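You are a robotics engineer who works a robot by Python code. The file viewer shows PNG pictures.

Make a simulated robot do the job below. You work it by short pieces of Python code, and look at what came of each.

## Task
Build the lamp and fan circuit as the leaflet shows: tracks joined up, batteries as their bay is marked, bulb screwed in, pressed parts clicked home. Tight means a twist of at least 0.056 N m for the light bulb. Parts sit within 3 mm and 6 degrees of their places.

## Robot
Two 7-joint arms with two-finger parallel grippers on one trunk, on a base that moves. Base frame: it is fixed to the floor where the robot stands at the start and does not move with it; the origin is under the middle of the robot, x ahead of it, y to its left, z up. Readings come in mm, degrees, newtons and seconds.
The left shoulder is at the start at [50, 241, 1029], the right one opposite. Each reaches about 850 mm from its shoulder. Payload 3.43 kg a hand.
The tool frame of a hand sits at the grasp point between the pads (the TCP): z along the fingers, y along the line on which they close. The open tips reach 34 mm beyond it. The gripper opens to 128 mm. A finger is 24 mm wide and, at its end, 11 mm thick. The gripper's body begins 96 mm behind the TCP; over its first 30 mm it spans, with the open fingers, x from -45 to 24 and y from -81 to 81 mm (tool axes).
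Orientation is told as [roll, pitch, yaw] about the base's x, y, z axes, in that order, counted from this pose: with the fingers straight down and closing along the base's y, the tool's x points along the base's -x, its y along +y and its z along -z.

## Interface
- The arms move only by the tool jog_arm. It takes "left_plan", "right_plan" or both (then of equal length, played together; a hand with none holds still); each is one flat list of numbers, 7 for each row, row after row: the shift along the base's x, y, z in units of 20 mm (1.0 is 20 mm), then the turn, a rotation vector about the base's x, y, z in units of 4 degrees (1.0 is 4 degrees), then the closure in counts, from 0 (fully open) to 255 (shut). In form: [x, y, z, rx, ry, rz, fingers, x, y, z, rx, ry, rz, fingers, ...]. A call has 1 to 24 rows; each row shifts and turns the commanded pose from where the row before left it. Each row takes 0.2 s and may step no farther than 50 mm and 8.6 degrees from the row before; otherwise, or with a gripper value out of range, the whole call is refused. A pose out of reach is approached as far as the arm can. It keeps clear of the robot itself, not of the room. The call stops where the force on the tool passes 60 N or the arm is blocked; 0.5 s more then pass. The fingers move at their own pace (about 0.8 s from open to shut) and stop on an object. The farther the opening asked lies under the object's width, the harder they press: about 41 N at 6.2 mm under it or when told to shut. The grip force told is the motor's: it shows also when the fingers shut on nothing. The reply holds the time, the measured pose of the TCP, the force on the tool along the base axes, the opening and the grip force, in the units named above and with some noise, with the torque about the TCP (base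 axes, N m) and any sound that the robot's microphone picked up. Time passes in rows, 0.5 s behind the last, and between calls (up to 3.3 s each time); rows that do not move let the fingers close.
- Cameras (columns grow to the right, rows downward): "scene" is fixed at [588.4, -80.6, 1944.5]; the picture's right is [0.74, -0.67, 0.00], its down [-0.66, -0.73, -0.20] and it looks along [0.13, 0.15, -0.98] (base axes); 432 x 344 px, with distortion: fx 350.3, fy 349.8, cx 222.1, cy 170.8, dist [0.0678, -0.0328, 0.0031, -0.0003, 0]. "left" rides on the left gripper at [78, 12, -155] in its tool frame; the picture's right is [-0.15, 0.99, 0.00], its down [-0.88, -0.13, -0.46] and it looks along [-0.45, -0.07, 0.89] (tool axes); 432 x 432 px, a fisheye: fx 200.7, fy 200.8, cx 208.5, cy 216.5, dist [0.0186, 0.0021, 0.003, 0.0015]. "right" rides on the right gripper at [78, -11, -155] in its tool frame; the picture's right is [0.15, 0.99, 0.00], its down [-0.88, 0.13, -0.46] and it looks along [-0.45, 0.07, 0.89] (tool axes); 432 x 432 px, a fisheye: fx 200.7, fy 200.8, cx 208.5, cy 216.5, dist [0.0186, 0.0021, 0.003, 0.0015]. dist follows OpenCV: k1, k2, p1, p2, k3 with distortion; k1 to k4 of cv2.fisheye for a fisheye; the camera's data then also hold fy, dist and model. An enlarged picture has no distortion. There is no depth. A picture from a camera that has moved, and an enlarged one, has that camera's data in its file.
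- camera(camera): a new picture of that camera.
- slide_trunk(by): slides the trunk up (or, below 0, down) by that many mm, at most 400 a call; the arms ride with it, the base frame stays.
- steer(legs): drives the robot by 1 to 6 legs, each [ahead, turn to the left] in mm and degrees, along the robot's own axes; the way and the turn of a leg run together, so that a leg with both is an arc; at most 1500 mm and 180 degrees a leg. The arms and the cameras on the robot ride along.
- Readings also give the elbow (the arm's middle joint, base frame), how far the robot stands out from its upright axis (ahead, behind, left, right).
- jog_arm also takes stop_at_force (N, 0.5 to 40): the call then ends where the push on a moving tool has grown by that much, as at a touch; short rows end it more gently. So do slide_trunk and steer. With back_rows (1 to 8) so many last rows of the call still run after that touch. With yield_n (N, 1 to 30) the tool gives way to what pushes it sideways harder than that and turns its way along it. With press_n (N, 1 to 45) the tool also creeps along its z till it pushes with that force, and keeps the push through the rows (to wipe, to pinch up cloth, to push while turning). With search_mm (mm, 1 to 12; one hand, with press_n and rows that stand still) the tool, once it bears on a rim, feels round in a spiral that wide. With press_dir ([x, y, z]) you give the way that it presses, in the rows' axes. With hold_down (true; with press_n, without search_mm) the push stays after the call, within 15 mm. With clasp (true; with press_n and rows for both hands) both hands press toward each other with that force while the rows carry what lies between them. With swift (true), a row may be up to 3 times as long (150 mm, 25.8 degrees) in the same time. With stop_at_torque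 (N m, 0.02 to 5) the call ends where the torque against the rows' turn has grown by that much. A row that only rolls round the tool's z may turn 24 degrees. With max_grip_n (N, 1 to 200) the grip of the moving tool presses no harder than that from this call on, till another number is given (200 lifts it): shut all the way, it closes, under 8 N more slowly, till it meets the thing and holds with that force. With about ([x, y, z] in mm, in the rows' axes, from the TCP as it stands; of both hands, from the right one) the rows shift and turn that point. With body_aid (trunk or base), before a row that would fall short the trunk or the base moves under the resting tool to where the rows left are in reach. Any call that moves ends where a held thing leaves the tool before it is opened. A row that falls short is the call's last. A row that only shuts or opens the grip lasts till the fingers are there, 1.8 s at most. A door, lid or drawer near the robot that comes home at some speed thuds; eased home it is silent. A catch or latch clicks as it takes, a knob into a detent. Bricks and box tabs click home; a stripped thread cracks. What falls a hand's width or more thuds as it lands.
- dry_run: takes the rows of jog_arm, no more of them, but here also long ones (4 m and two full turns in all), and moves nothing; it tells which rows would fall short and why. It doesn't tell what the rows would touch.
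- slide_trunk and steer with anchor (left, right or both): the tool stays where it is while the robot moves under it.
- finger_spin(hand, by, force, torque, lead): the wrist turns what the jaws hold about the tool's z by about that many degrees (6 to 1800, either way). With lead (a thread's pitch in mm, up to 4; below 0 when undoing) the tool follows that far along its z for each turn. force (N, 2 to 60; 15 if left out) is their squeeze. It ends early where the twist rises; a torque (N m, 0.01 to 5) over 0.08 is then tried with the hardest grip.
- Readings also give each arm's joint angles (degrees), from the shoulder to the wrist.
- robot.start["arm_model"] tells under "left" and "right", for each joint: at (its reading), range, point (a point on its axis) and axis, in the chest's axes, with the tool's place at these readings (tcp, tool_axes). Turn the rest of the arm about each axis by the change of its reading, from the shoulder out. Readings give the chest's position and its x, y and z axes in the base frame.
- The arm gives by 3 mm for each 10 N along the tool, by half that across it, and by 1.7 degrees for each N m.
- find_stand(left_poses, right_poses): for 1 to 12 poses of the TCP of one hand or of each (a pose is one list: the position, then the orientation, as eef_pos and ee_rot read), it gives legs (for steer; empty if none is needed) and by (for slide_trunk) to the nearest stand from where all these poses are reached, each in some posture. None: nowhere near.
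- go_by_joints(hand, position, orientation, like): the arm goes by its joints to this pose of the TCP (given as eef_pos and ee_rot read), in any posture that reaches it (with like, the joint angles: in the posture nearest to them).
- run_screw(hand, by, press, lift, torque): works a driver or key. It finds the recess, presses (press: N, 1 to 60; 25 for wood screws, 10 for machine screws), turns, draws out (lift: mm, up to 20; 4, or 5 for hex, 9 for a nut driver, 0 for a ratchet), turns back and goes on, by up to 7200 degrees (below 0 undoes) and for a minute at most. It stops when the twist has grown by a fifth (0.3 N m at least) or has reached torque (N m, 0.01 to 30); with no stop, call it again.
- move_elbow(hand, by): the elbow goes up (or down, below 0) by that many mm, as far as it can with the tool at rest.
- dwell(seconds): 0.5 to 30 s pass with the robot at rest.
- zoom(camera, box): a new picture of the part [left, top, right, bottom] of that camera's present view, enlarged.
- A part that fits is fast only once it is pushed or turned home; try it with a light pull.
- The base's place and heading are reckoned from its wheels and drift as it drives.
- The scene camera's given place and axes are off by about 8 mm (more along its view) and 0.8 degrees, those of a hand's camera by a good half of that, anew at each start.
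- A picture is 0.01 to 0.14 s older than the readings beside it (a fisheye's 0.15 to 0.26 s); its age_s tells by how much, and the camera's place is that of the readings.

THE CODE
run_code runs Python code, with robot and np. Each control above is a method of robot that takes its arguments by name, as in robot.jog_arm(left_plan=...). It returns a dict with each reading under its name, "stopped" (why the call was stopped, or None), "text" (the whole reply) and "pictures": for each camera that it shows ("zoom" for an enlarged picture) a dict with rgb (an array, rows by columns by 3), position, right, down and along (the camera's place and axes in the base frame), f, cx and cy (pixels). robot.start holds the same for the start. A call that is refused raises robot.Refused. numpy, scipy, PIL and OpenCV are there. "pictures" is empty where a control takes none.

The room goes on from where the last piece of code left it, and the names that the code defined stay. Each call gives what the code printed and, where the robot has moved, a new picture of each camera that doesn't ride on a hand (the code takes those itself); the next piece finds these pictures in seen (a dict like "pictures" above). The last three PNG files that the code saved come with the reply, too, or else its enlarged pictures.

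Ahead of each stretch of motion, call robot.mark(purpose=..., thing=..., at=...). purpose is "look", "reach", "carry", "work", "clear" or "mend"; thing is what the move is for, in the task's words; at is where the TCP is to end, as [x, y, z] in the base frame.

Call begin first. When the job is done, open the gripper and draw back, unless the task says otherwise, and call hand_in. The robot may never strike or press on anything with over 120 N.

Request:
begin()

```text
The code runs in /workdir/runs/start0.
time_s: 0.0
left_eef_pos: [304.5, 215.6, 1091.4]
left_ee_rot: [0.0, 0.0, 0.0]
left_force: [0.2, -0.8, -1.4]
left_moment: [-0.02, 0.01, 0.03]
left_opening: 128.2
left_finger_force: 0.0
left_joint angles: [-12.7, 137.6, 54.3, 107.5, -34.8, 99.8, -128.2]
left_elbow: [113.5, 440.8, 1259.6]
right_eef_pos: [363.8, -82.2, 1066.0]
right_ee_rot: [0.0, 0.1, 0.0]
right_force: [-0.9, -0.6, -0.7]
right_moment: [-0.02, 0.0, 0.0]
right_opening: 128.2
right_finger_force: 0.1
right_joint angles: [116.5, 22.8, -71.0, 94.0, -60.8, 115.2, -97.9]
right_elbow: [308.2, -346.4, 1164.2]
trunk travel left (down, up): [-200.0, 201.0]
robot x, y, heading: [-1.6, 0.4, 0.2]
stands out: [409.0, 280.0, 511.0, 410.0]
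chest position: [1.3, -0.2, 1027.5]
chest axes: [[1.0, 0.0, 0.0], [0.0, 1.0, 0.0], [0.0, 0.0, 1.0]]
at 0 s; pictures: scene
```

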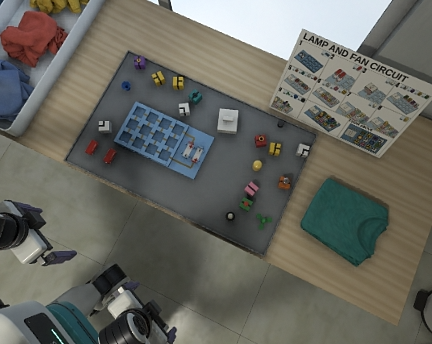

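```python
import numpy as np, cv2
from PIL import Image
print(robot.start.keys())
print(robot.start['arm_model'])
r=robot.zoom(camera='scene',box=[265,20,432,165])
p=r['pictures']['zoom']
print(p['rgb'].shape,{k:v for k,v in p.items() if k!='rgb'})
print(r['text'])
r=robot.zoom(camera='scene',box=[60,40,220,190])
r=robot.zoom(camera='scene',box=[195,100,325,240])
```

```text
dict_keys(['stopped', 'text', 'time_s', 'left_eef_pos', 'left_ee_rot', 'left_force', 'left_moment', 'left_opening', 'left_finger_force', 'left_joint angles', 'left_elbow', 'right_eef_pos', 'right_ee_rot', 'right_force', 'right_moment', 'right_opening', 'right_finger_force', 'right_joint angles', 'right_elbow', 'trunk travel left (down, up)', 'robot x, y, heading', 'stands out', 'chest position', 'chest axes', 'pictures', 'arm_model'])
{'left': {'at': [-12.68, 137.61, 54.25, 107.48, -34.77, 99.8, -128.23], 'range': [[-66.0, 170.0], [-23.0, 147.0], [-147.0, 147.0], [2.0, 144.0], [-164.0, 164.0], [-115.0, 115.0], [-172.0, 172.0]], 'point': [[50.0, 176.8, 0.0], [50.0, 241.2, 0.0], [65.1, 303.8, 67.0], [114.1, 438.2, 231.5], [179.8, 373.1, 264.0], [304.2, 215.1, 298.8], [304.1, 215.1, 243.8]], 'axis': [[0.0, -1.0, 0.0], [0.9756, 0.0, -0.2196], [-0.1622, -0.6742, -0.7206], [0.7053, 0.4315, -0.5624], [-0.6095, 0.7742, -0.1704], [0.7858, 0.6185, -0.0006], [0.0004, 0.0005, 1.0]], 'slides': [False, False, False, False, False, False, False], 'tcp': [304.1, 215.0, 62.8], 'tool_axes': [[-1.0, 0.0004, 0.0004], [0.0004, 1.0, -0.0005], [-0.0004, -0.0005, -1.0]]}, 'right': {'at': [116.48, 22.77, -71.04, 93.95, -60.76, 115.16, -97.9], 'range': [[-66.0, 170.0], [-23.0, 147.0], [-147.0, 147.0], [2.0, 144.0], [-164.0, 164.0], [-115.0, 115.0], [-172.0, 172.0]], 'point': [[50.0, -176.7, 0.0], [50.0, -241.1, 0.0], [126.8,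 -277.1, 38.2], [309.5, -343.7, 136.5], [338.3, -264.1, 186.1], [363.8, -81.2, 272.7], [363.8, -81.2, 217.7]], 'axis': [[0.0, -1.0, 0.0], [0.4459, 0.0, -0.8951], [0.8254, -0.387, 0.4112], [-0.5342, -0.2996, 0.7904], [0.1253, 0.8967, 0.4246], [-0.9904, 0.138, 0.0009], [-0.001, -0.0005, -1.0]], 'slides': [False, False, False, False, False, False, False], 'tcp': [363.6, -81.3, 36.7], 'tool_axes': [[-1.0, 0.0006, 0.001], [0.0006, 1.0, -0.0005], [-0.001, -0.0005, -1.0]]}}
(343, 432, 3) {'position': array([ 588.4,  -80.6, 1944.5]), 'right': array([ 0.7432, -0.669 ,  0.    ]), 'down': array([-0.6559, -0.7286, -0.1972]), 'along': array([ 0.132 ,  0.1466, -0.9804]), 'f': 834.5, 'cx': -80.1, 'cy': 356.7, 'age_s': 0.028}
2.38 times; it has an f, cx and cy of its own
at 0 s; pictures: 002_zoom.png, 003_zoom.png, 004_zoom.png
```

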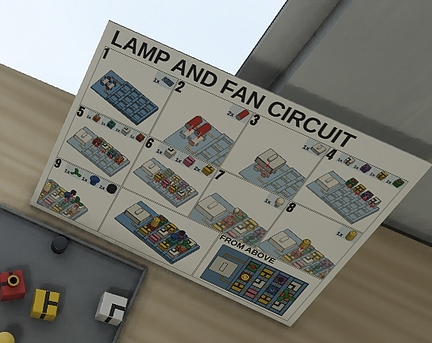

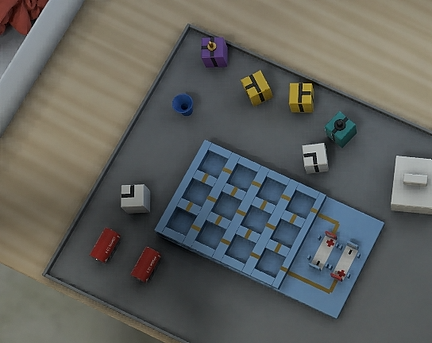

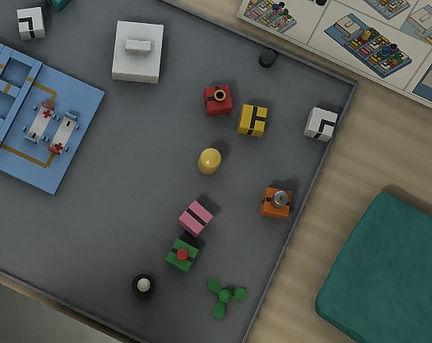

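```python
import os
def Z(box,cam='scene'):
    return robot.zoom(camera=cam,box=list(box))['pictures']['zoom']
def proj(p,P):
    P=np.asarray(P,float)-p['position']
    x=P@p['right'];y=P@p['down'];z=P@p['along']
    return np.stack([p['f']*x/z+p['cx'],p['f']*y/z+p['cy']],-1)
def ray(p,u,v):
    d=p['right']*(u-p['cx'])/p['f']+p['down']*(v-p['cy'])/p['f']+p['along']
    return d/np.linalg.norm(d)
def hit(p,u,v,z):
    d=ray(p,u,v); return p['position']+d*(z-p['position'][2])/d[2]
tiles=[]
for y0 in range(0,344-57+1,48):
    for x0 in range(0,432-72+1,60):
        tiles.append(Z([x0,y0,x0+72,y0+57]))
print(len(tiles),tiles[0]['rgb'].shape,tiles[0]['f'])
def mosaic(tiles,F=2100):
    # virtual pinhole
    W,H=int(432*F/350),int(344*F/350)
    cx,cy=222.1*F/350,170.8*F/350
    acc=np.zeros((H,W,3));w=np.zeros((H,W))
    for t in tiles:
        s=F/t['f']
        M=np.array([[s,0,cx-s*t['cx']],[0,s,cy-s*t['cy']]])
        h,ww=t['rgb'].shape[:2]
        wt=np.minimum(np.minimum.outer(np.arange(h)+1,np.arange(ww)+1),np.minimum.outer(h-np.arange(h),ww-np.arange(ww))).astype(np.float32)
        a=cv2.warpAffine(t['rgb'].astype(np.float32)*wt[...,None],M,(W,H),flags=cv2.INTER_LINEAR)
        b=cv2.warpAffine(wt,M,(W,H),flags=cv2.INTER_LINEAR)
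        acc+=a;w+=b
    out={k:tiles[0][k] for k in ['position','right','down','along']}
    out.update(rgb=(acc/np.maximum(w,1e-6)[...,None]).clip(0,255).astype(np.uint8),f=F,cx=cx,cy=cy)
    return out
M0=mosaic(tiles)
Image.fromarray(M0['rgb'][150:1050,1550:2592]).save('leaf.png')
Image.fromarray(M0['rgb'][250:1150,350:1350]).save('a.png')
Image.fromarray(M0['rgb'][600:1550,1000:2000]).save('b.png')
```

```text
42 (343, 432, 3) 2131.4
at 0 s; pictures: leaf.png, a.png, b.png
```

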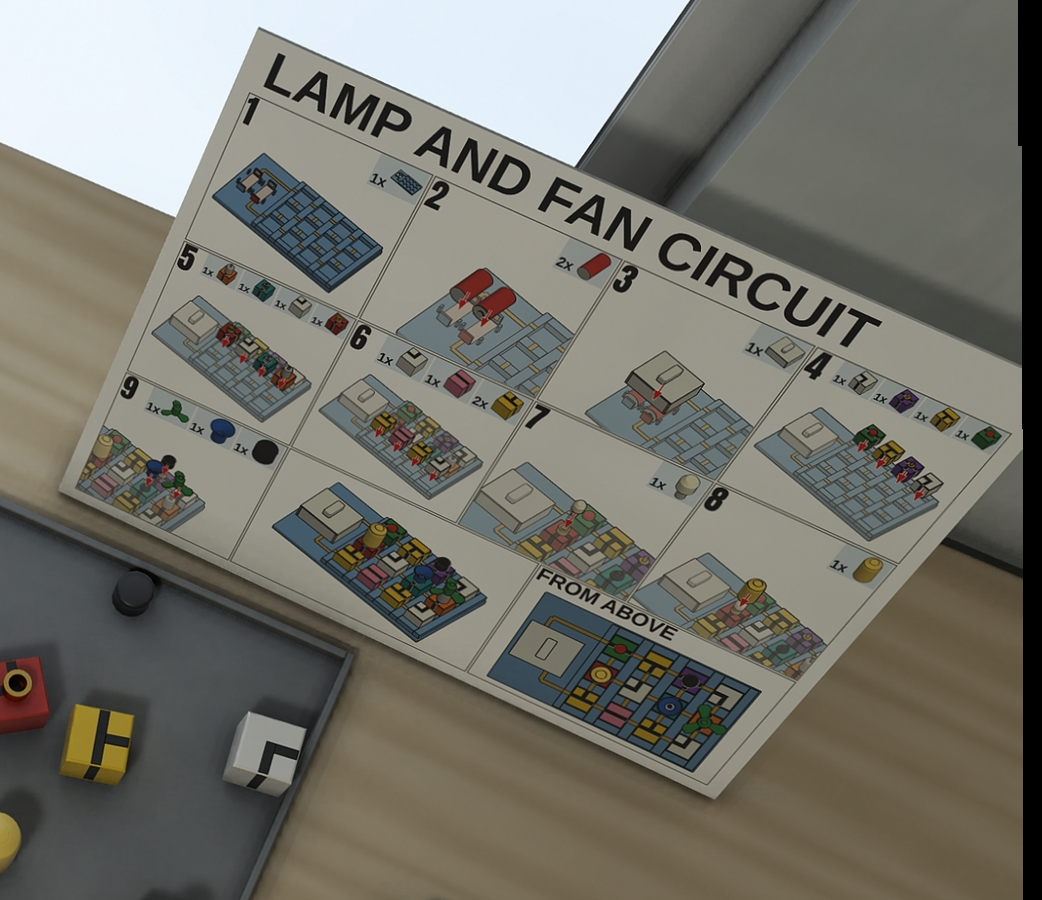

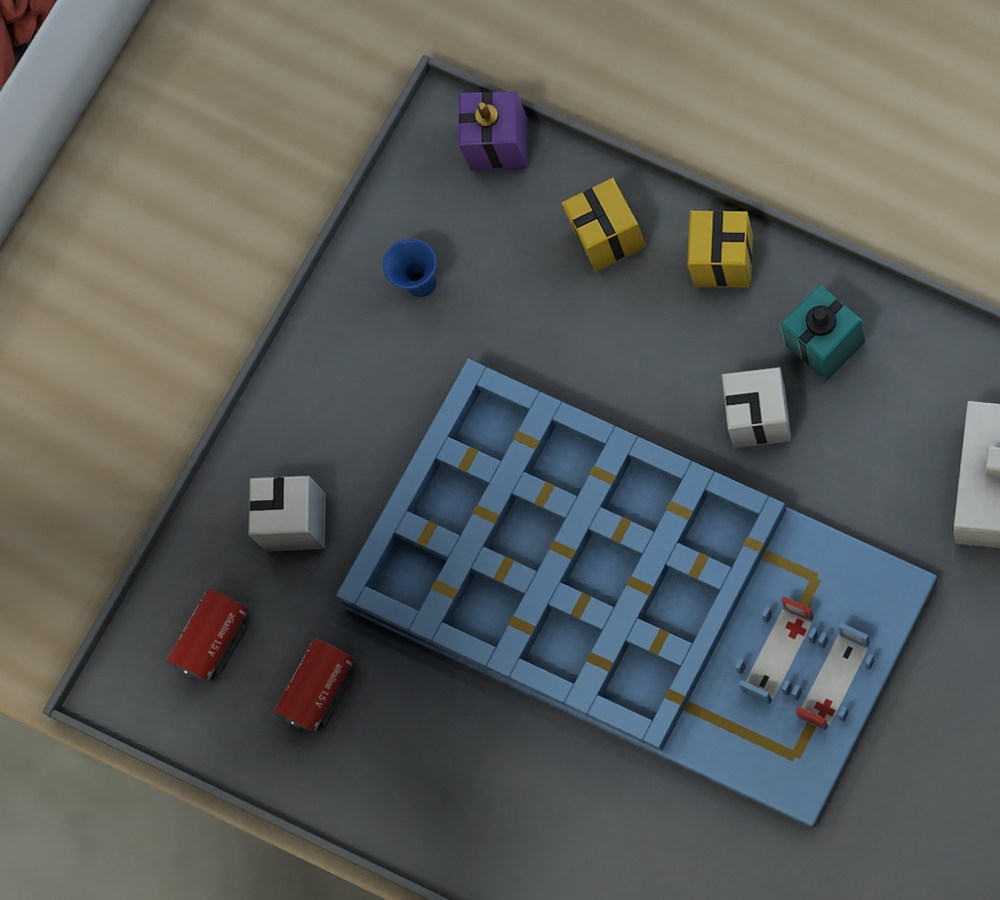

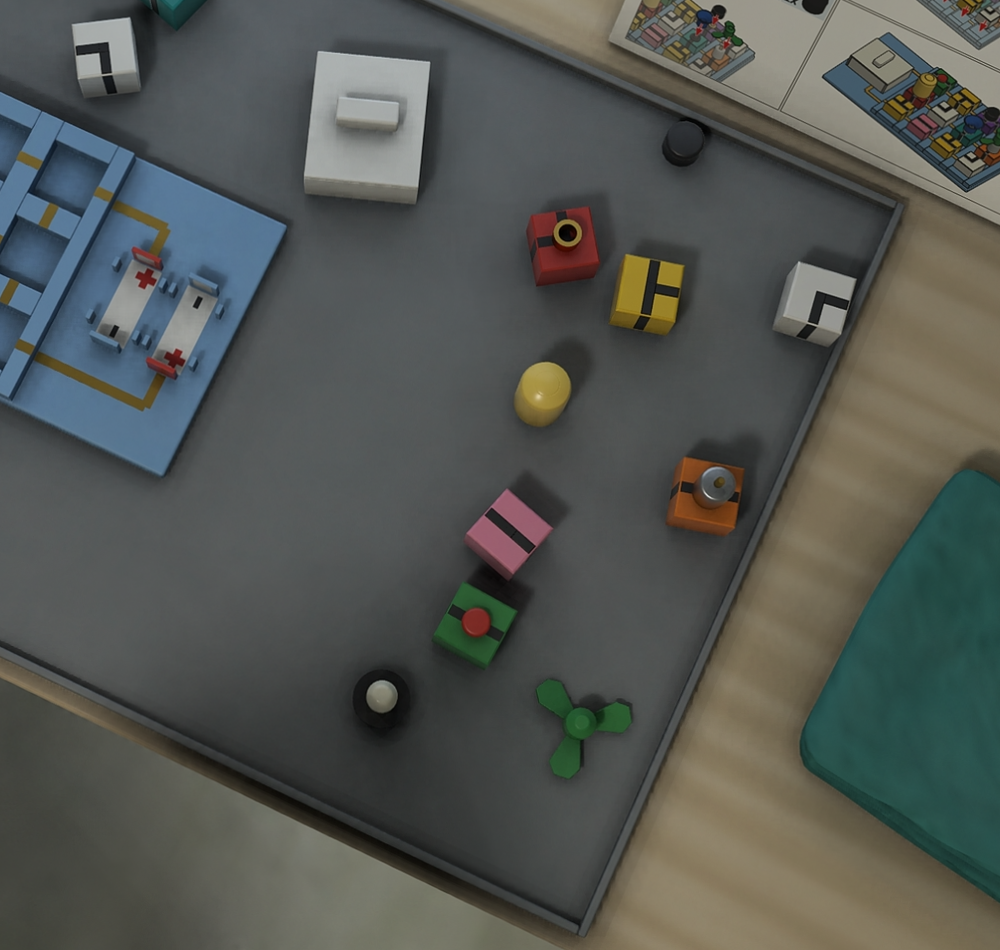

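```python
src=np.float32([[260+1550,28+150],[1040+1550,375+150],[714+1550,799+150],[59+1550,491+150]])
# top-right by extrapolation
def inter(a,b,c,d):
    l1=np.cross([*a,1],[*b,1]);l2=np.cross([*c,1],[*d,1]);p=np.cross(l1,l2);return p[:2]/p[2]
tr=inter((260,28),(1022,366),(714,799),(1022,444))
print(tr)
src[1]=tr+[1550,150]
W,H=2400,1700
Hm=cv2.getPerspectiveTransform(src,np.float32([[0,0],[W,0],[W,H],[0,H]]))
ms=[]
for k in range(6):
    tl=[Z([x0,y0,x0+60,y0+48]) for x0 in (264,300,336,372) for y0 in (24,54,84,114)]
    ms.append(mosaic(tl)['rgb'].astype(np.float32))
L=np.mean(ms,0)
LR=cv2.warpPerspective(L,Hm,(W,H),flags=cv2.INTER_CUBIC)
LR=(LR*1.55).clip(0,255).astype(np.uint8)
Image.fromarray(LR[200:1220,0:1250]).save('a.png')
Image.fromarray(LR[200:1220,1150:2400]).save('b.png')
Image.fromarray(LR[1130:1700,0:2400]).save('c.png')
```

```text
[1070.8670685   387.67594377]
at 0 s; pictures: a.png, b.png
```

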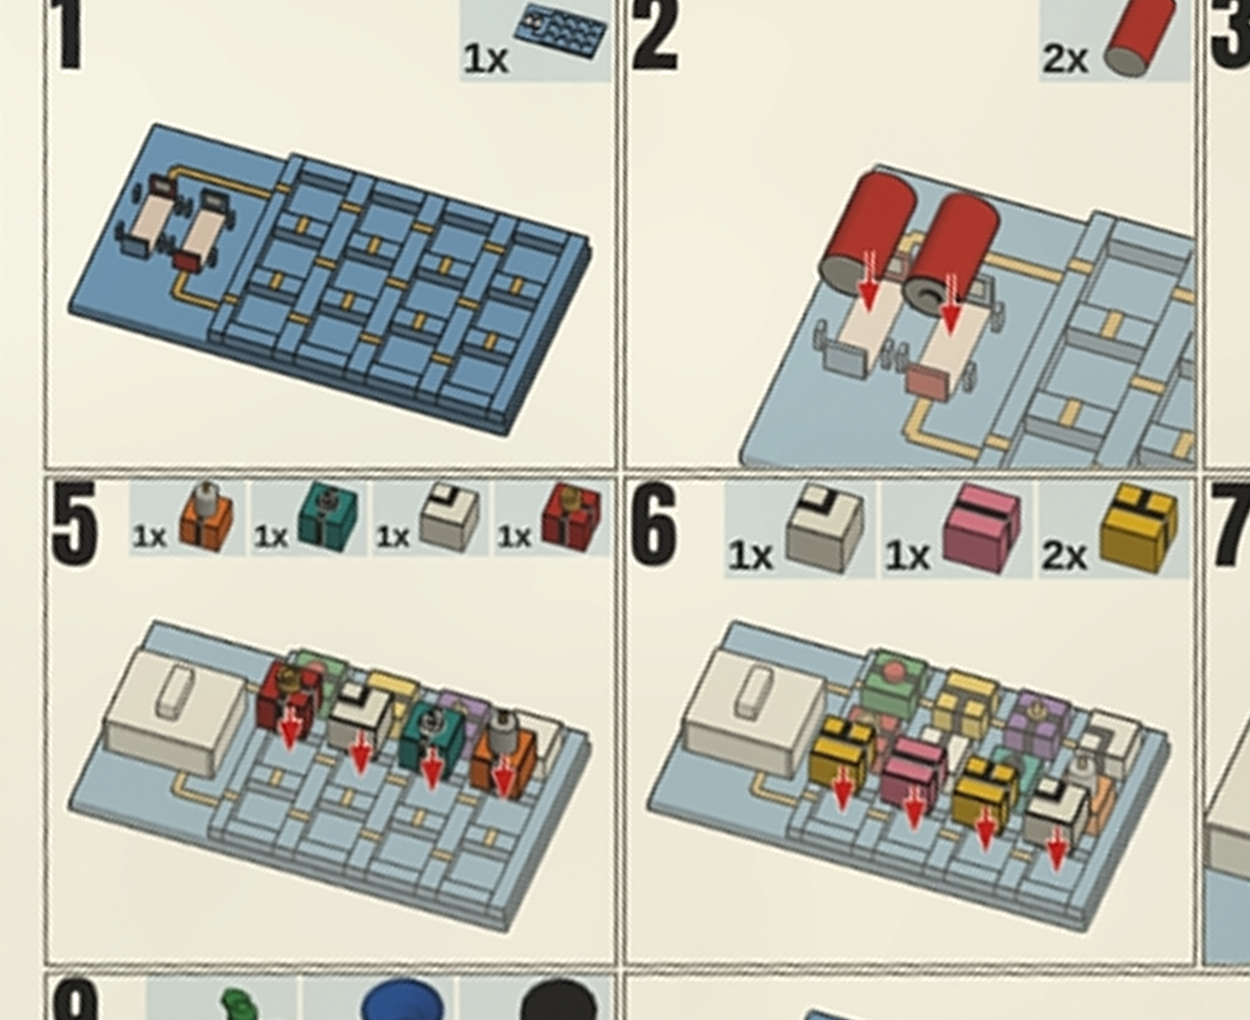

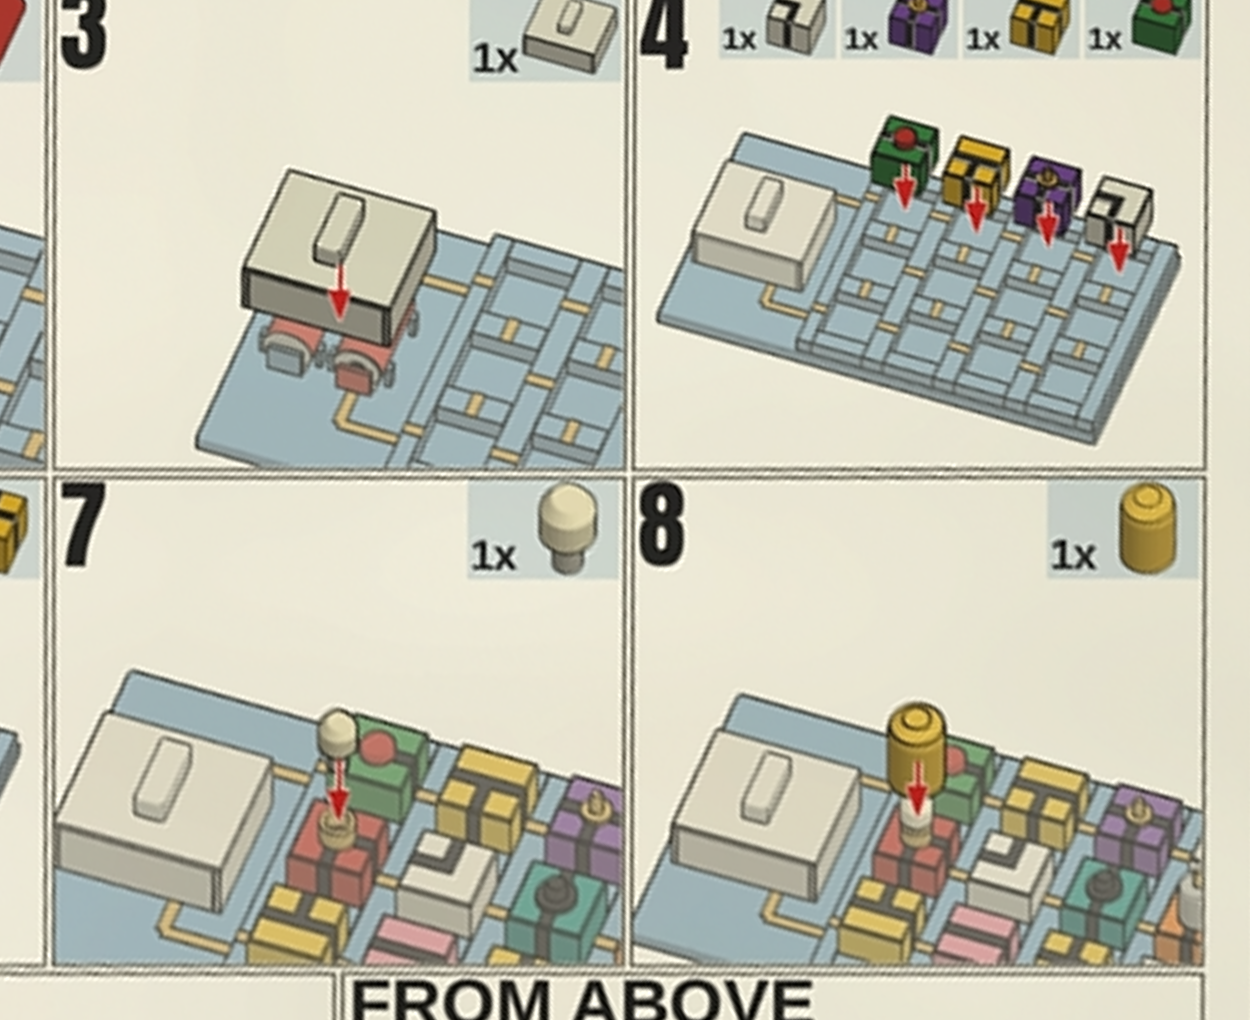

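```python
Image.fromarray(LR[1150:1700,0:1500]).save('a.png')
Image.fromarray(cv2.resize(LR[1160:1700,1480:2400],None,fx=1.6,fy=1.6,interpolation=cv2.INTER_CUBIC)).save('b.png')
Image.fromarray(cv2.resize(np.hstack([LR[750:1150,40:620],LR[750:1150,620:1200]]),None,fx=1.4,fy=1.4,interpolation=cv2.INTER_CUBIC)).save('c.png')
```

```text
at 0 s; pictures: a.png, b.png, c.png
```

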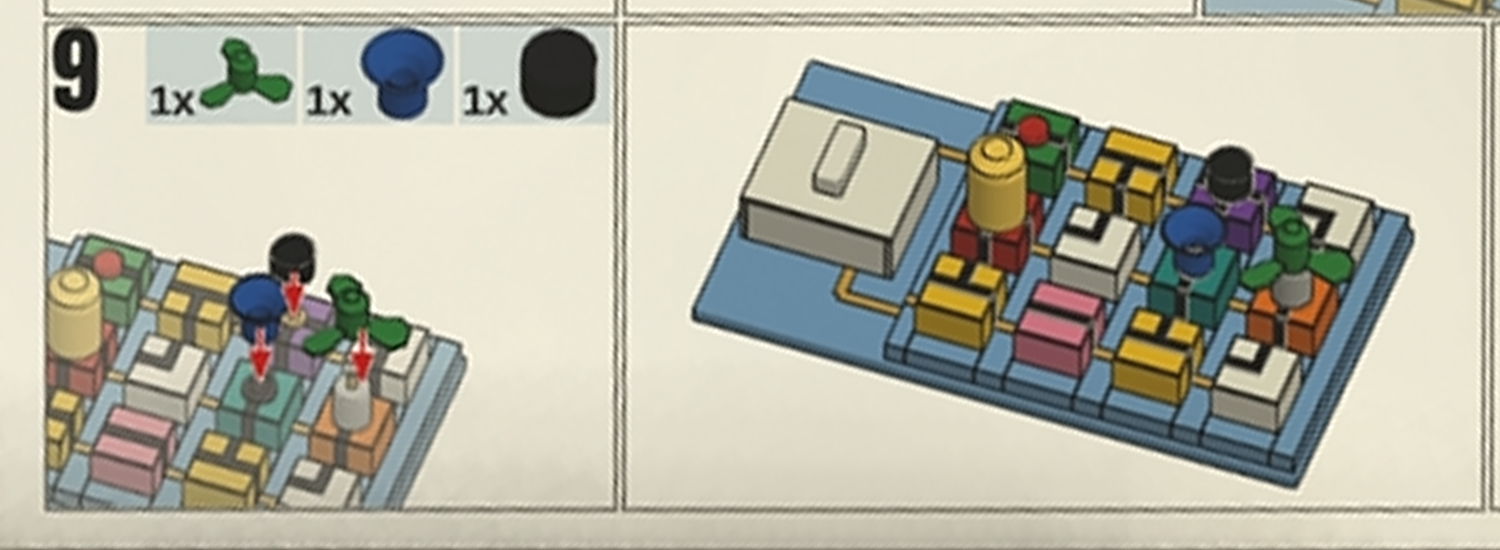

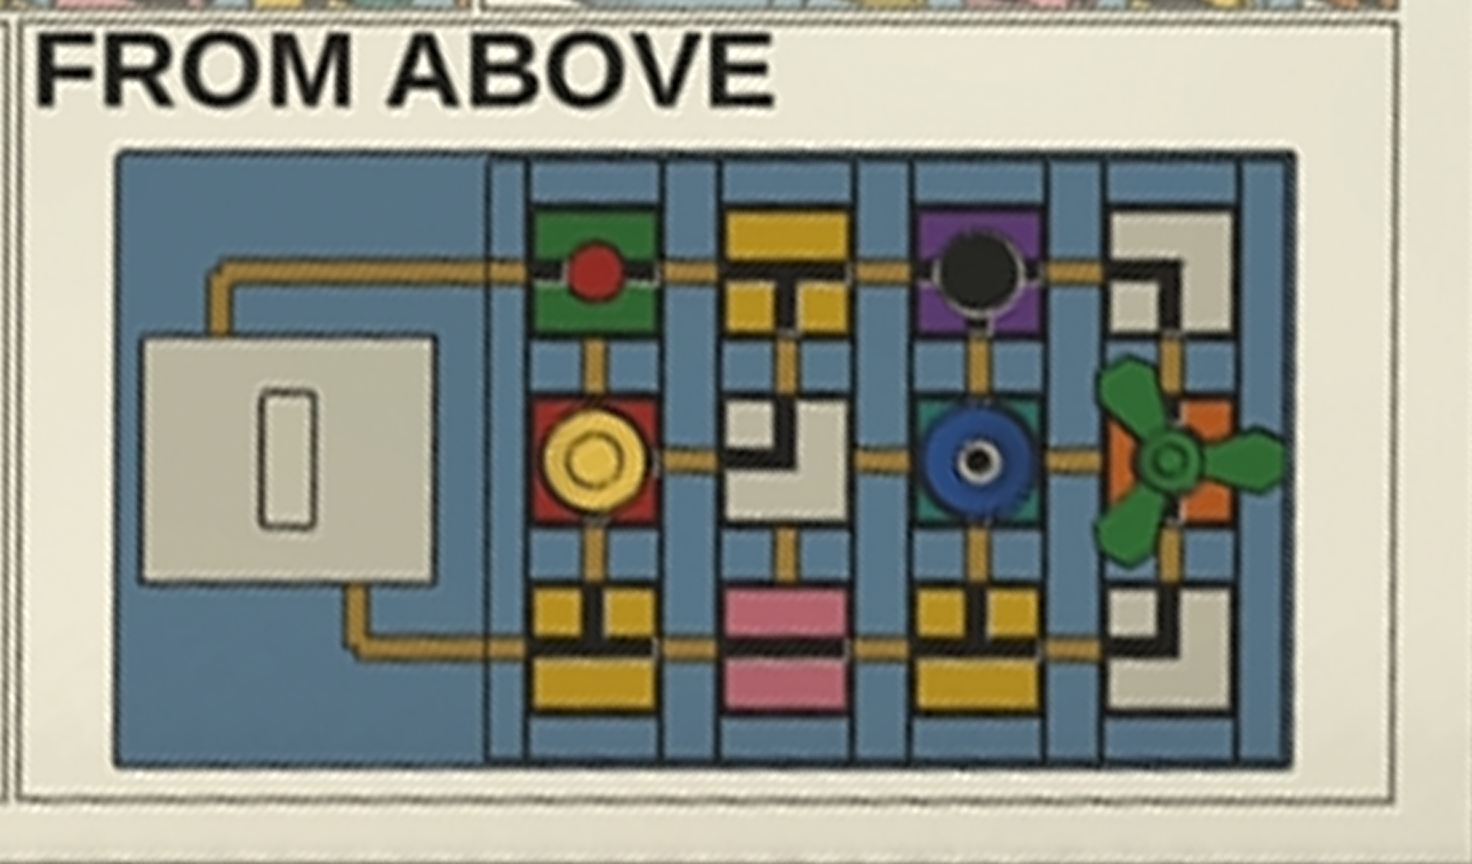

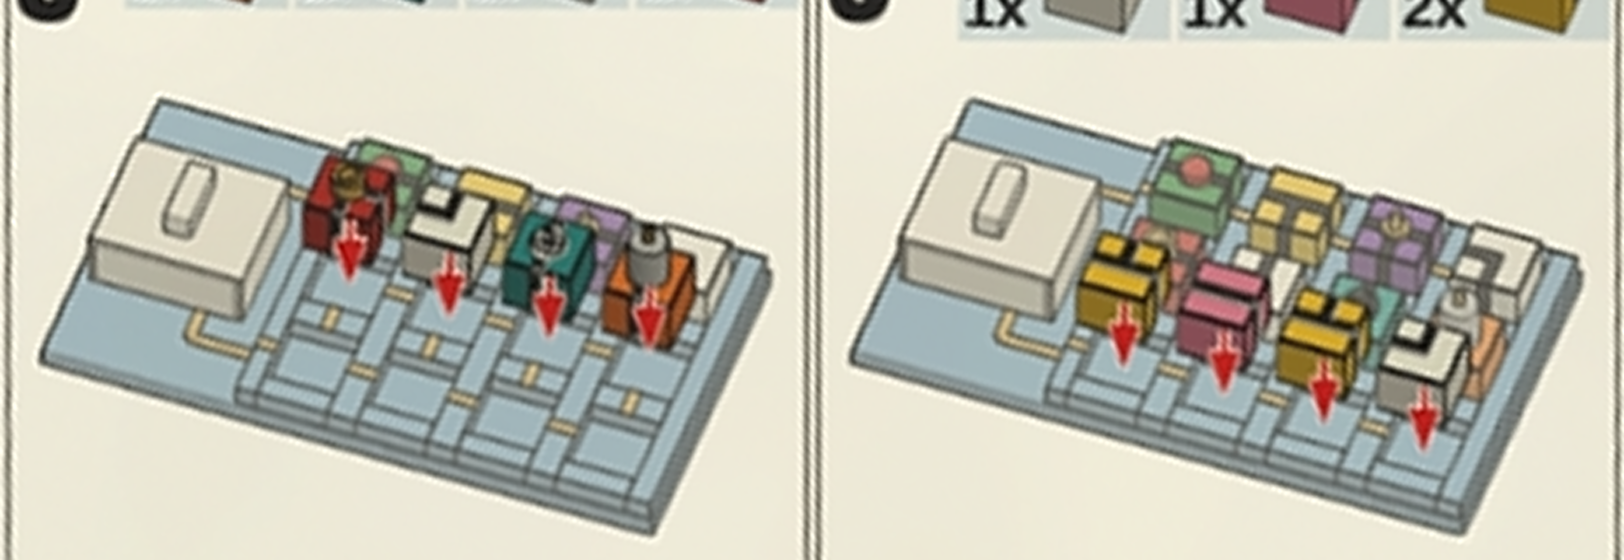

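```python
rl=robot.camera(camera='left');rr=robot.camera(camera='right')
print(rl['text'])
pl=rl['pictures']['left'];pr=rr['pictures']['right']
print({k:v for k,v in pl.items() if k!='rgb'});print({k:v for k,v in pr.items() if k!='rgb'})
Image.fromarray(cv2.resize(np.hstack([pl['rgb'],pr['rgb']]),None,fx=2,fy=2,interpolation=cv2.INTER_CUBIC)).save('a.png')
```

```text
taken
{'position': array([ 227.3,  227.6, 1246.3]), 'right': array([ 0.1472,  0.9891, -0.0013]), 'down': array([ 0.8809, -0.1305,  0.4549]), 'along': array([ 0.4498, -0.0681, -0.8905]), 'f': 200.7, 'cx': 208.5, 'cy': 216.5, 'fy': 200.8, 'dist': array([0.0186, 0.0021, 0.003 , 0.0015]), 'model': 'fisheye', 'age_s': 0.202}
{'position': array([ 284.4,  -93.3, 1220.1]), 'right': array([-1.453e-01,  9.894e-01, -2.000e-04]), 'down': array([0.8812, 0.1295, 0.4547]), 'along': array([ 0.4498,  0.0659, -0.8906]), 'f': 200.7, 'cx': 208.5, 'cy': 216.5, 'fy': 200.8, 'dist': array([0.0186, 0.0021, 0.003 , 0.0015]), 'model': 'fisheye', 'age_s': 0.208}
at 0 s; pictures: a.png
```

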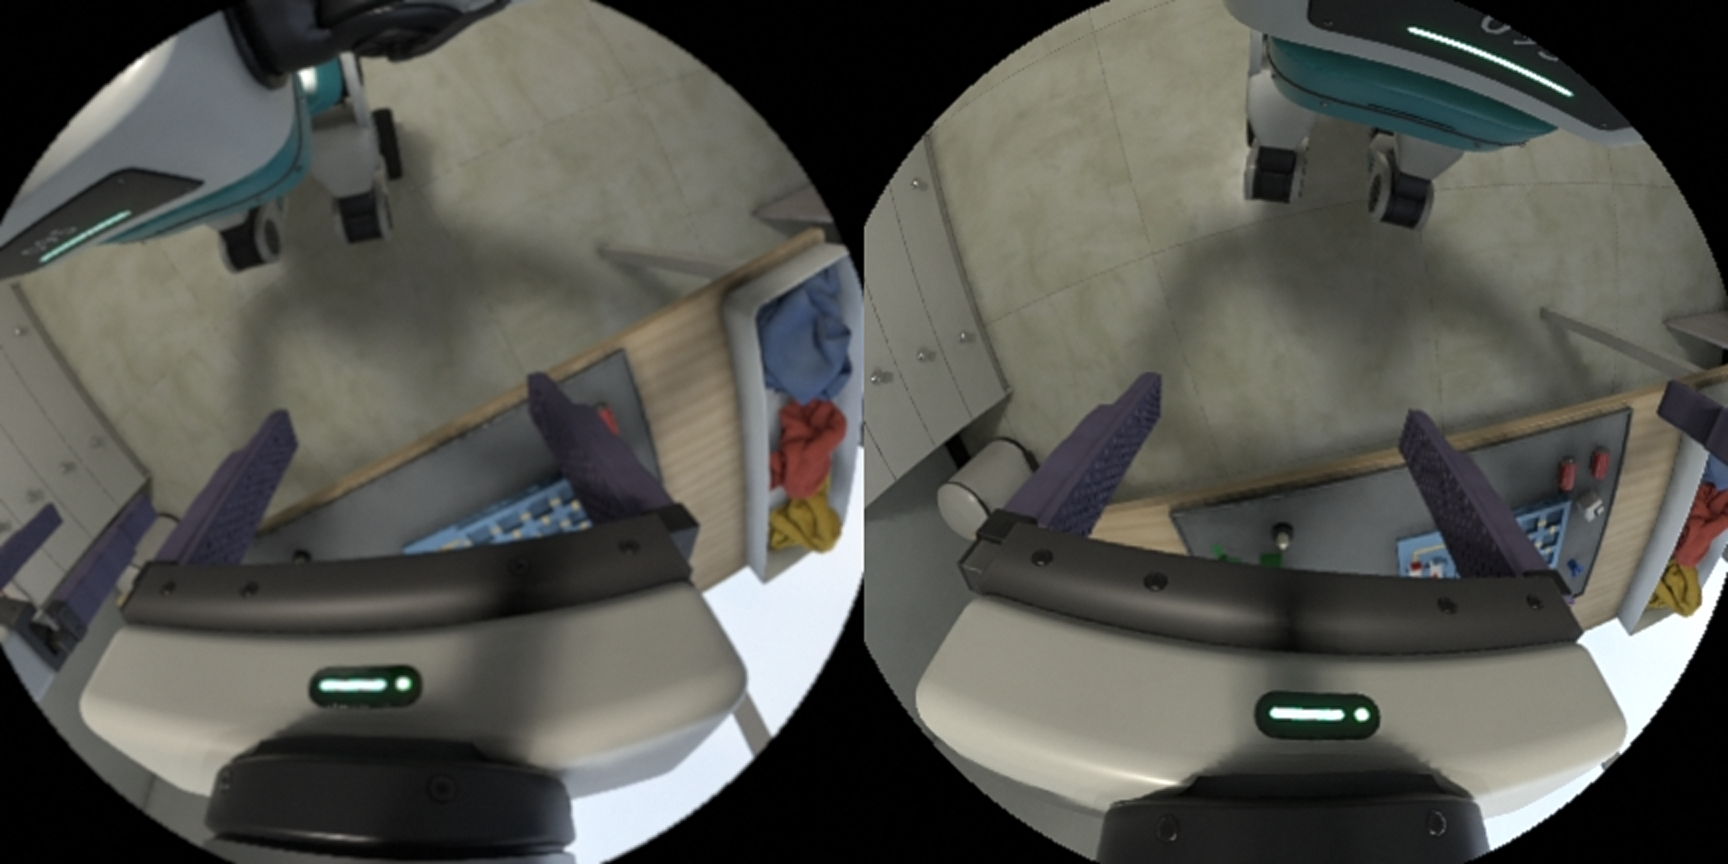

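```python
a=Z([150,160,330,300],'left'); b=Z([260,180,410,310],'right'); c=Z([140,220,290,310],'right')
for n,p in zip('abc',(a,b,c)):
    print(p['rgb'].shape,{k:v for k,v in p.items() if k!='rgb'})
    Image.fromarray(cv2.resize(p['rgb'],None,fx=2,fy=2,interpolation=cv2.INTER_CUBIC)).save(n+'.png')
```

```text
(432, 432, 3) {'position': array([ 227.3,  227.6, 1246.3]), 'right': array([ 0.1472,  0.9891, -0.0013]), 'down': array([ 0.8809, -0.1305,  0.4549]), 'along': array([ 0.4498, -0.0681, -0.8905]), 'f': 411.6, 'cx': 130.4, 'cy': 179.9, 'age_s': 0.202}
(432, 432, 3) {'position': array([ 284.4,  -93.3, 1220.1]), 'right': array([-1.453e-01,  9.894e-01, -2.000e-04]), 'down': array([0.8812, 0.1295, 0.4547]), 'along': array([ 0.4498,  0.0659, -0.8906]), 'f': 307.4, 'cx': -81.2, 'cy': 139.1, 'age_s': 0.208}
(432, 432, 3) {'position': array([ 284.4,  -93.3, 1220.1]), 'right': array([-1.453e-01,  9.894e-01, -2.000e-04]), 'down': array([0.8812, 0.1295, 0.4547]), 'along': array([ 0.4498,  0.0659, -0.8906]), 'f': 511.9, 'cx': 195.2, 'cy': 75.5, 'age_s': 0.208}
at 0 s; pictures: a.png, b.png, c.png
```

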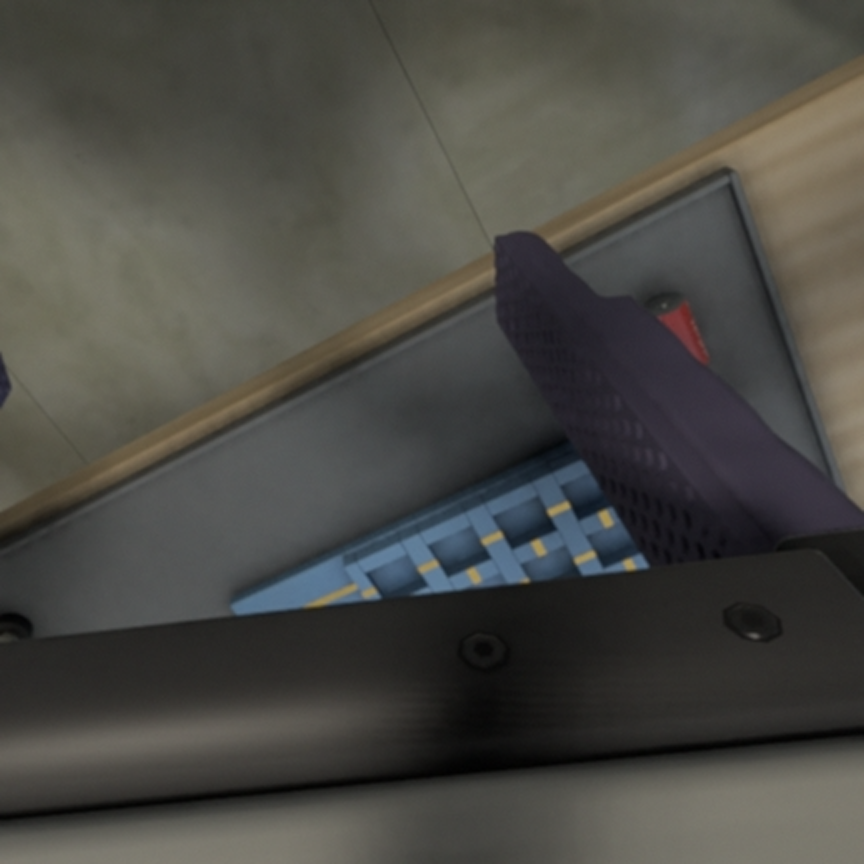

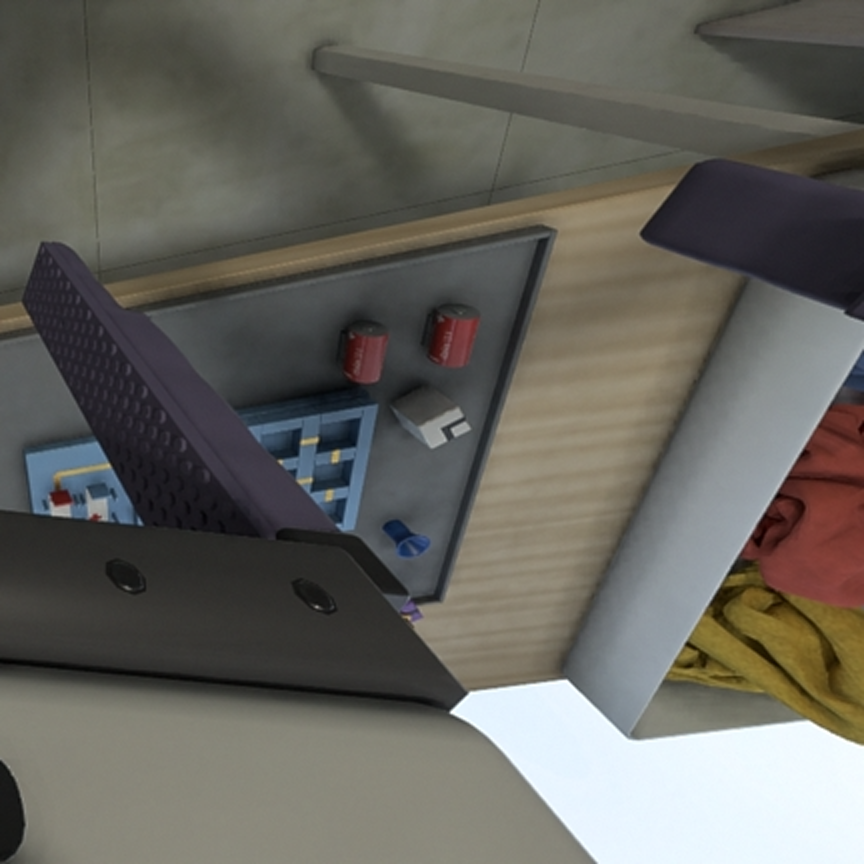

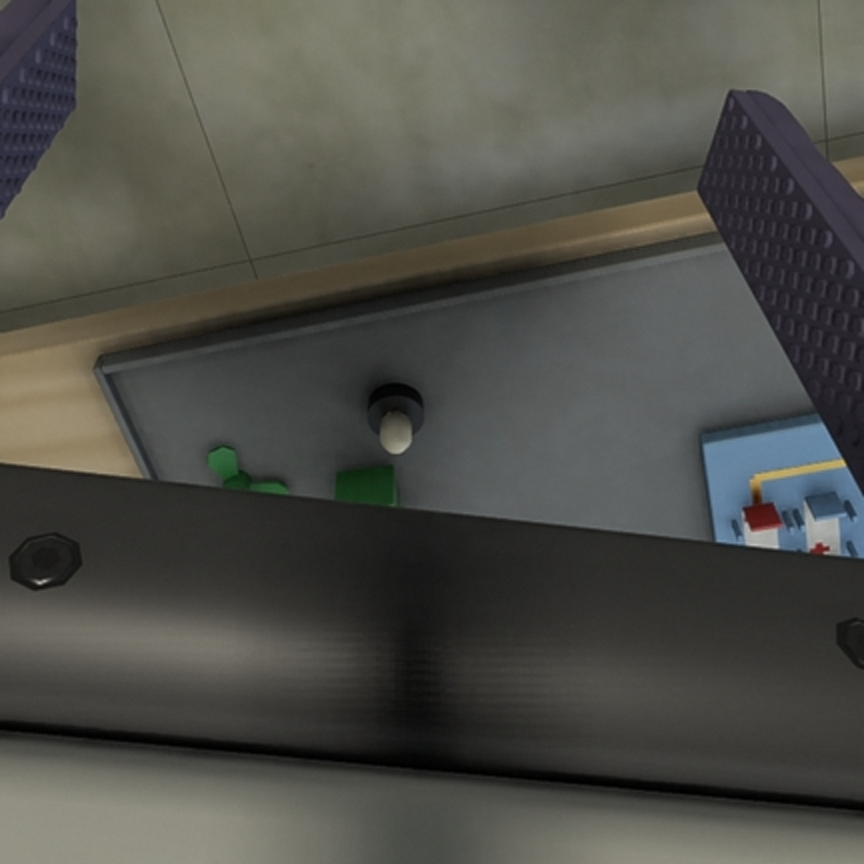

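```python
def tri(obs):
    A=np.zeros((3,3));B=np.zeros(3);rs=[]
    for p,u,v in obs:
        d=ray(p,u,v);Pm=np.eye(3)-np.outer(d,d);A+=Pm;B+=Pm@p['position'];rs.append((Pm,p['position']))
    X=np.linalg.solve(A,B)
    return X.round(1),[round(float(np.linalg.norm(Pm@(X-o))),1) for Pm,o in rs]
h=lambda p,u,v:(p,(u+.5)/2-.5,(v+.5)/2-.5)
print(tri([(M0,396,962),h(a,733,170),h(b,556,229)]))
print(tri([h(a,733,170),h(b,556,229)]))
print(tri([(M0,1583,1536),h(c,96,362)]))
print(tri([(M0,1162,1074),h(a,231,607),h(c,701,437)]))
print(tri([h(a,231,607),h(c,701,437)]))
print(tri([(M0,338+350,598+250),h(b,378,404)]))
print(tri([(M0,1382,1293),h(c,396,440)]))
def ortho(p,z,x0,x1,y0,y1,s=2):
    # up = +x, left=+y
    xs=np.arange(x1,x0,-1/s);ys=np.arange(y1,y0,-1/s)
    X,Y=np.meshgrid(xs,ys,indexing='ij')
    uv=proj(p,np.stack([X,Y,np.full_like(X,z)],-1)).astype(np.float32)
    return cv2.remap(p['rgb'],uv[...,0],uv[...,1],cv2.INTER_CUBIC)
```

```text
(array([378.5, 469.7, 790.9]), [3.4, 0.4, 3.3])
(array([381. , 472. , 786.5]), [1.1, 1.1])
(array([ 658.1, -203.2,  777.2]), [2.9, 2.9])
(array([656.4, 137.2, 785.6]), [2.3, 4.0, 1.9])
(array([662.3, 138.9, 780.2]), [2.1, 2.1])
(array([541.9, 404.8, 808.5]), [2.4, 2.4])
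(array([662.6, -36.5, 806.8]), [1.4, 1.4])
at 0 s; pictures: none, as the robot has not moved
```

```python
def grid(img,x1,y1,s,step=50):
    img=img.copy();Hh,Ww=img.shape[:2]
    for x in range(int(x1//step*step),int(x1-Hh/s),-step):
        v=int((x1-x)*s);cv2.line(img,(0,v),(Ww,v),(255,255,0),1);cv2.putText(img,str(x),(2,v-2),0,.45,(255,255,255),1)
    for y in range(int(y1//step*step),int(y1-Ww/s),-step):
        u=int((y1-y)*s);cv2.line(img,(u,0),(u,Hh),(255,255,0),1);cv2.putText(img,str(y),(u+2,12),0,.45,(255,255,255),1)
    return img
o=ortho(M0,795,330,1130,-280,720,1.5)
Image.fromarray(grid(o,1130,720,1.5,100)).save('a.png')
o=ortho(M0,0,-100,1700,-1000,1400,0.5)
Image.fromarray(grid(o,1700,1400,0.5,200)).save('b.png')
```

```text
at 0 s; pictures: a.png, b.png
```

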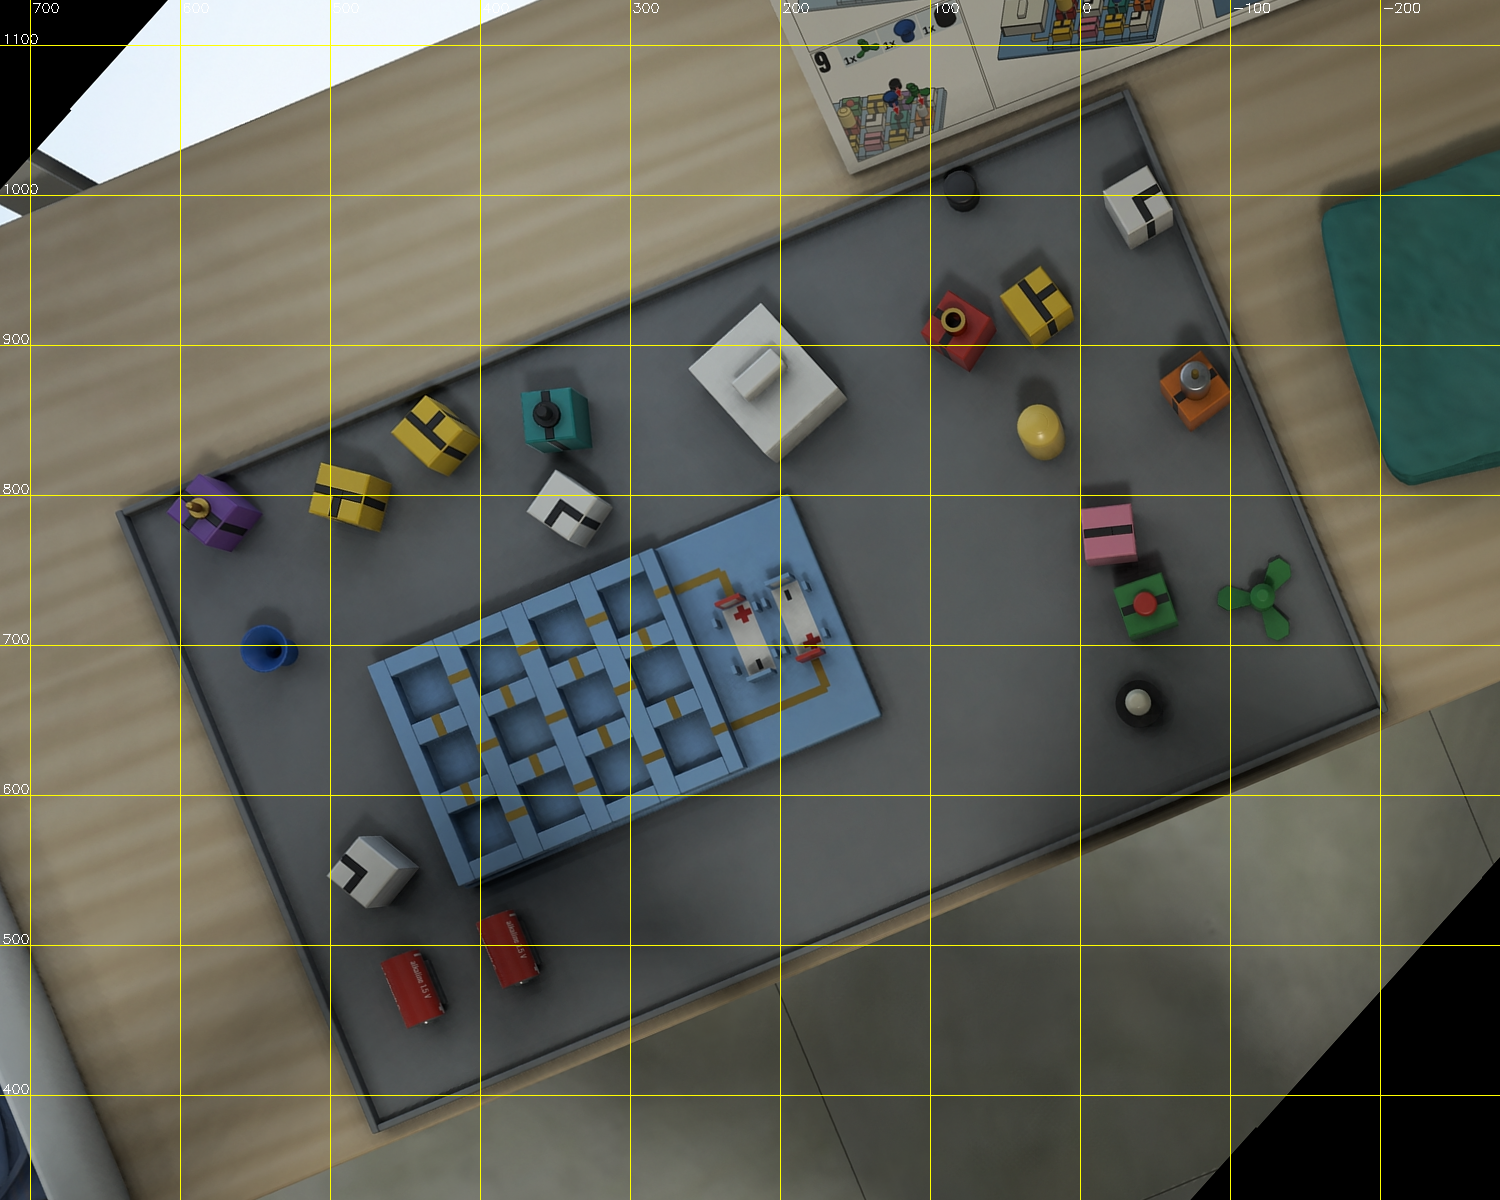

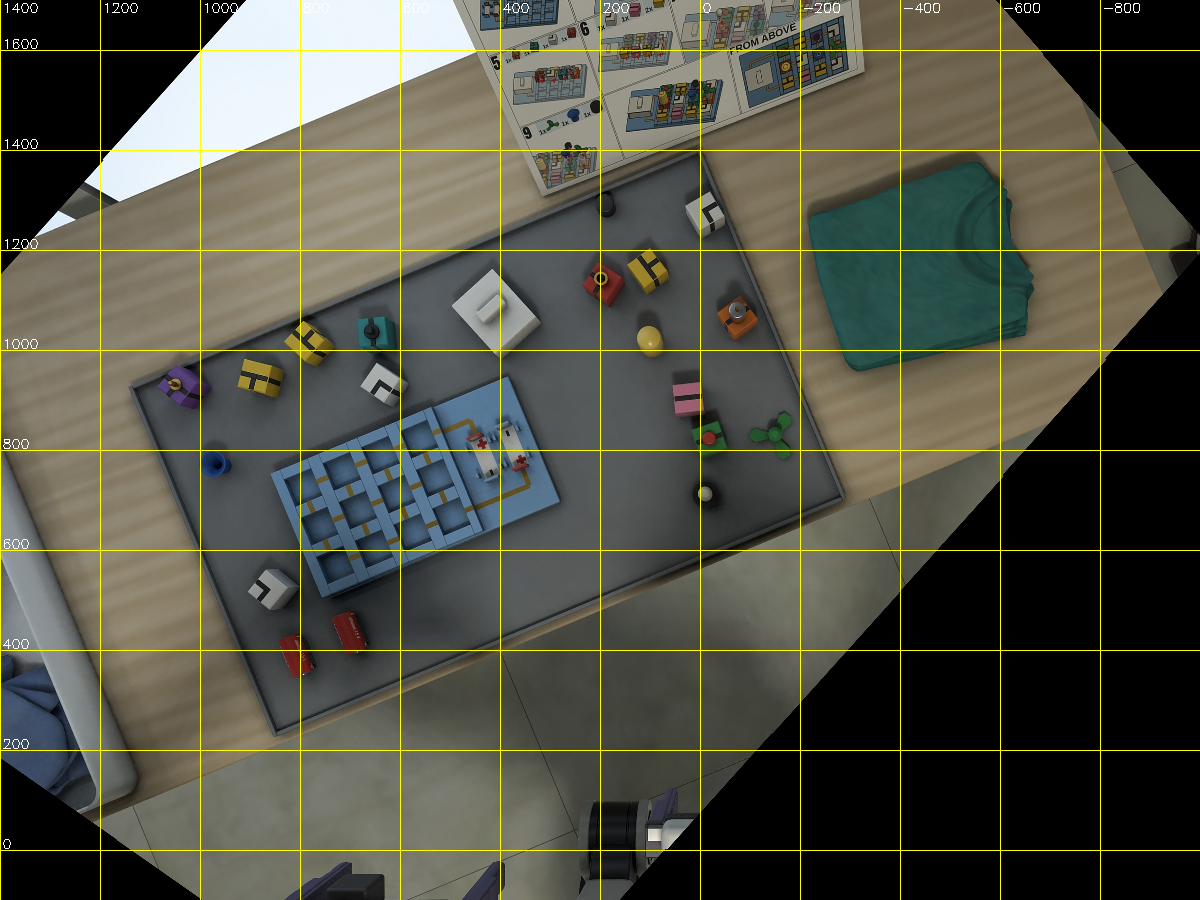

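```python
from scipy.spatial.transform import Rotation as Rot
def fray(p,u,v):
    K=np.array([[p['f'],0,p['cx']],[0,p['fy'],p['cy']],[0,0,1]])
    x=np.array([(u-p['cx'])/p['f'],(v-p['cy'])/p['fy']]);td=np.linalg.norm(x);t=td;k=p['dist']
    for i in range(20): t=td/(1+k[0]*t**2+k[1]*t**4+k[2]*t**6+k[3]*t**8)
    d=np.sin(t)*(x[0]*p['right']+x[1]*p['down'])/max(td,1e-9)+np.cos(t)*p['along'];return d
def tri2(os_):
    A=np.zeros((3,3));B=np.zeros(3);rs=[]
    for o,d in os_:
        Pm=np.eye(3)-np.outer(d,d);A+=Pm;B+=Pm@o;rs.append((Pm,o))
    X=np.linalg.solve(A,B);return X.round(1),[round(float(np.linalg.norm(Pm@(X-o))),1) for Pm,o in rs]
for (l,r_) in [((250,262),(1272,200)),((365,240),(1400,222)),((42,259),(1410,30)),((130,213),(1570,93)),((122,180),(1328,22))]:
    print(tri2([(pl['position'],fray(pl,l[0]/2,l[1]/2)),(pr['position'],fray(pr,(r_[0]-864)/2,r_[1]/2))]))
Image.fromarray(M0['rgb'][1100:,:1300]).save('a.png')
print(robot.find_stand(left_poses=[[790,578,830,0,0,22],[470,440,815,0,0,22],[700,200,815,0,0,22]],right_poses=[[1000,80,815,0,0,22],[990,-40,820,0,0,22],[625,420,850,0,0,22],[660,-40,830,0,0,22]])['text'])
```

```text
(array([ 199.7, -122.8,  417.9]), [3.9, 3.9])
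(array([202.9, 126. , 428.9]), [2.4, 2.4])
(array([ 157.7,  -46.7, 1013.6]), [2.6, 2.6])
(array([ 158.2,   50.2, 1014.7]), [3.5, 3.5])
(array([ 66.6, -82.7, 844.5]), [5.1, 5.1])
legs: None
by: None
at 0 s; pictures: scene, a.png
```

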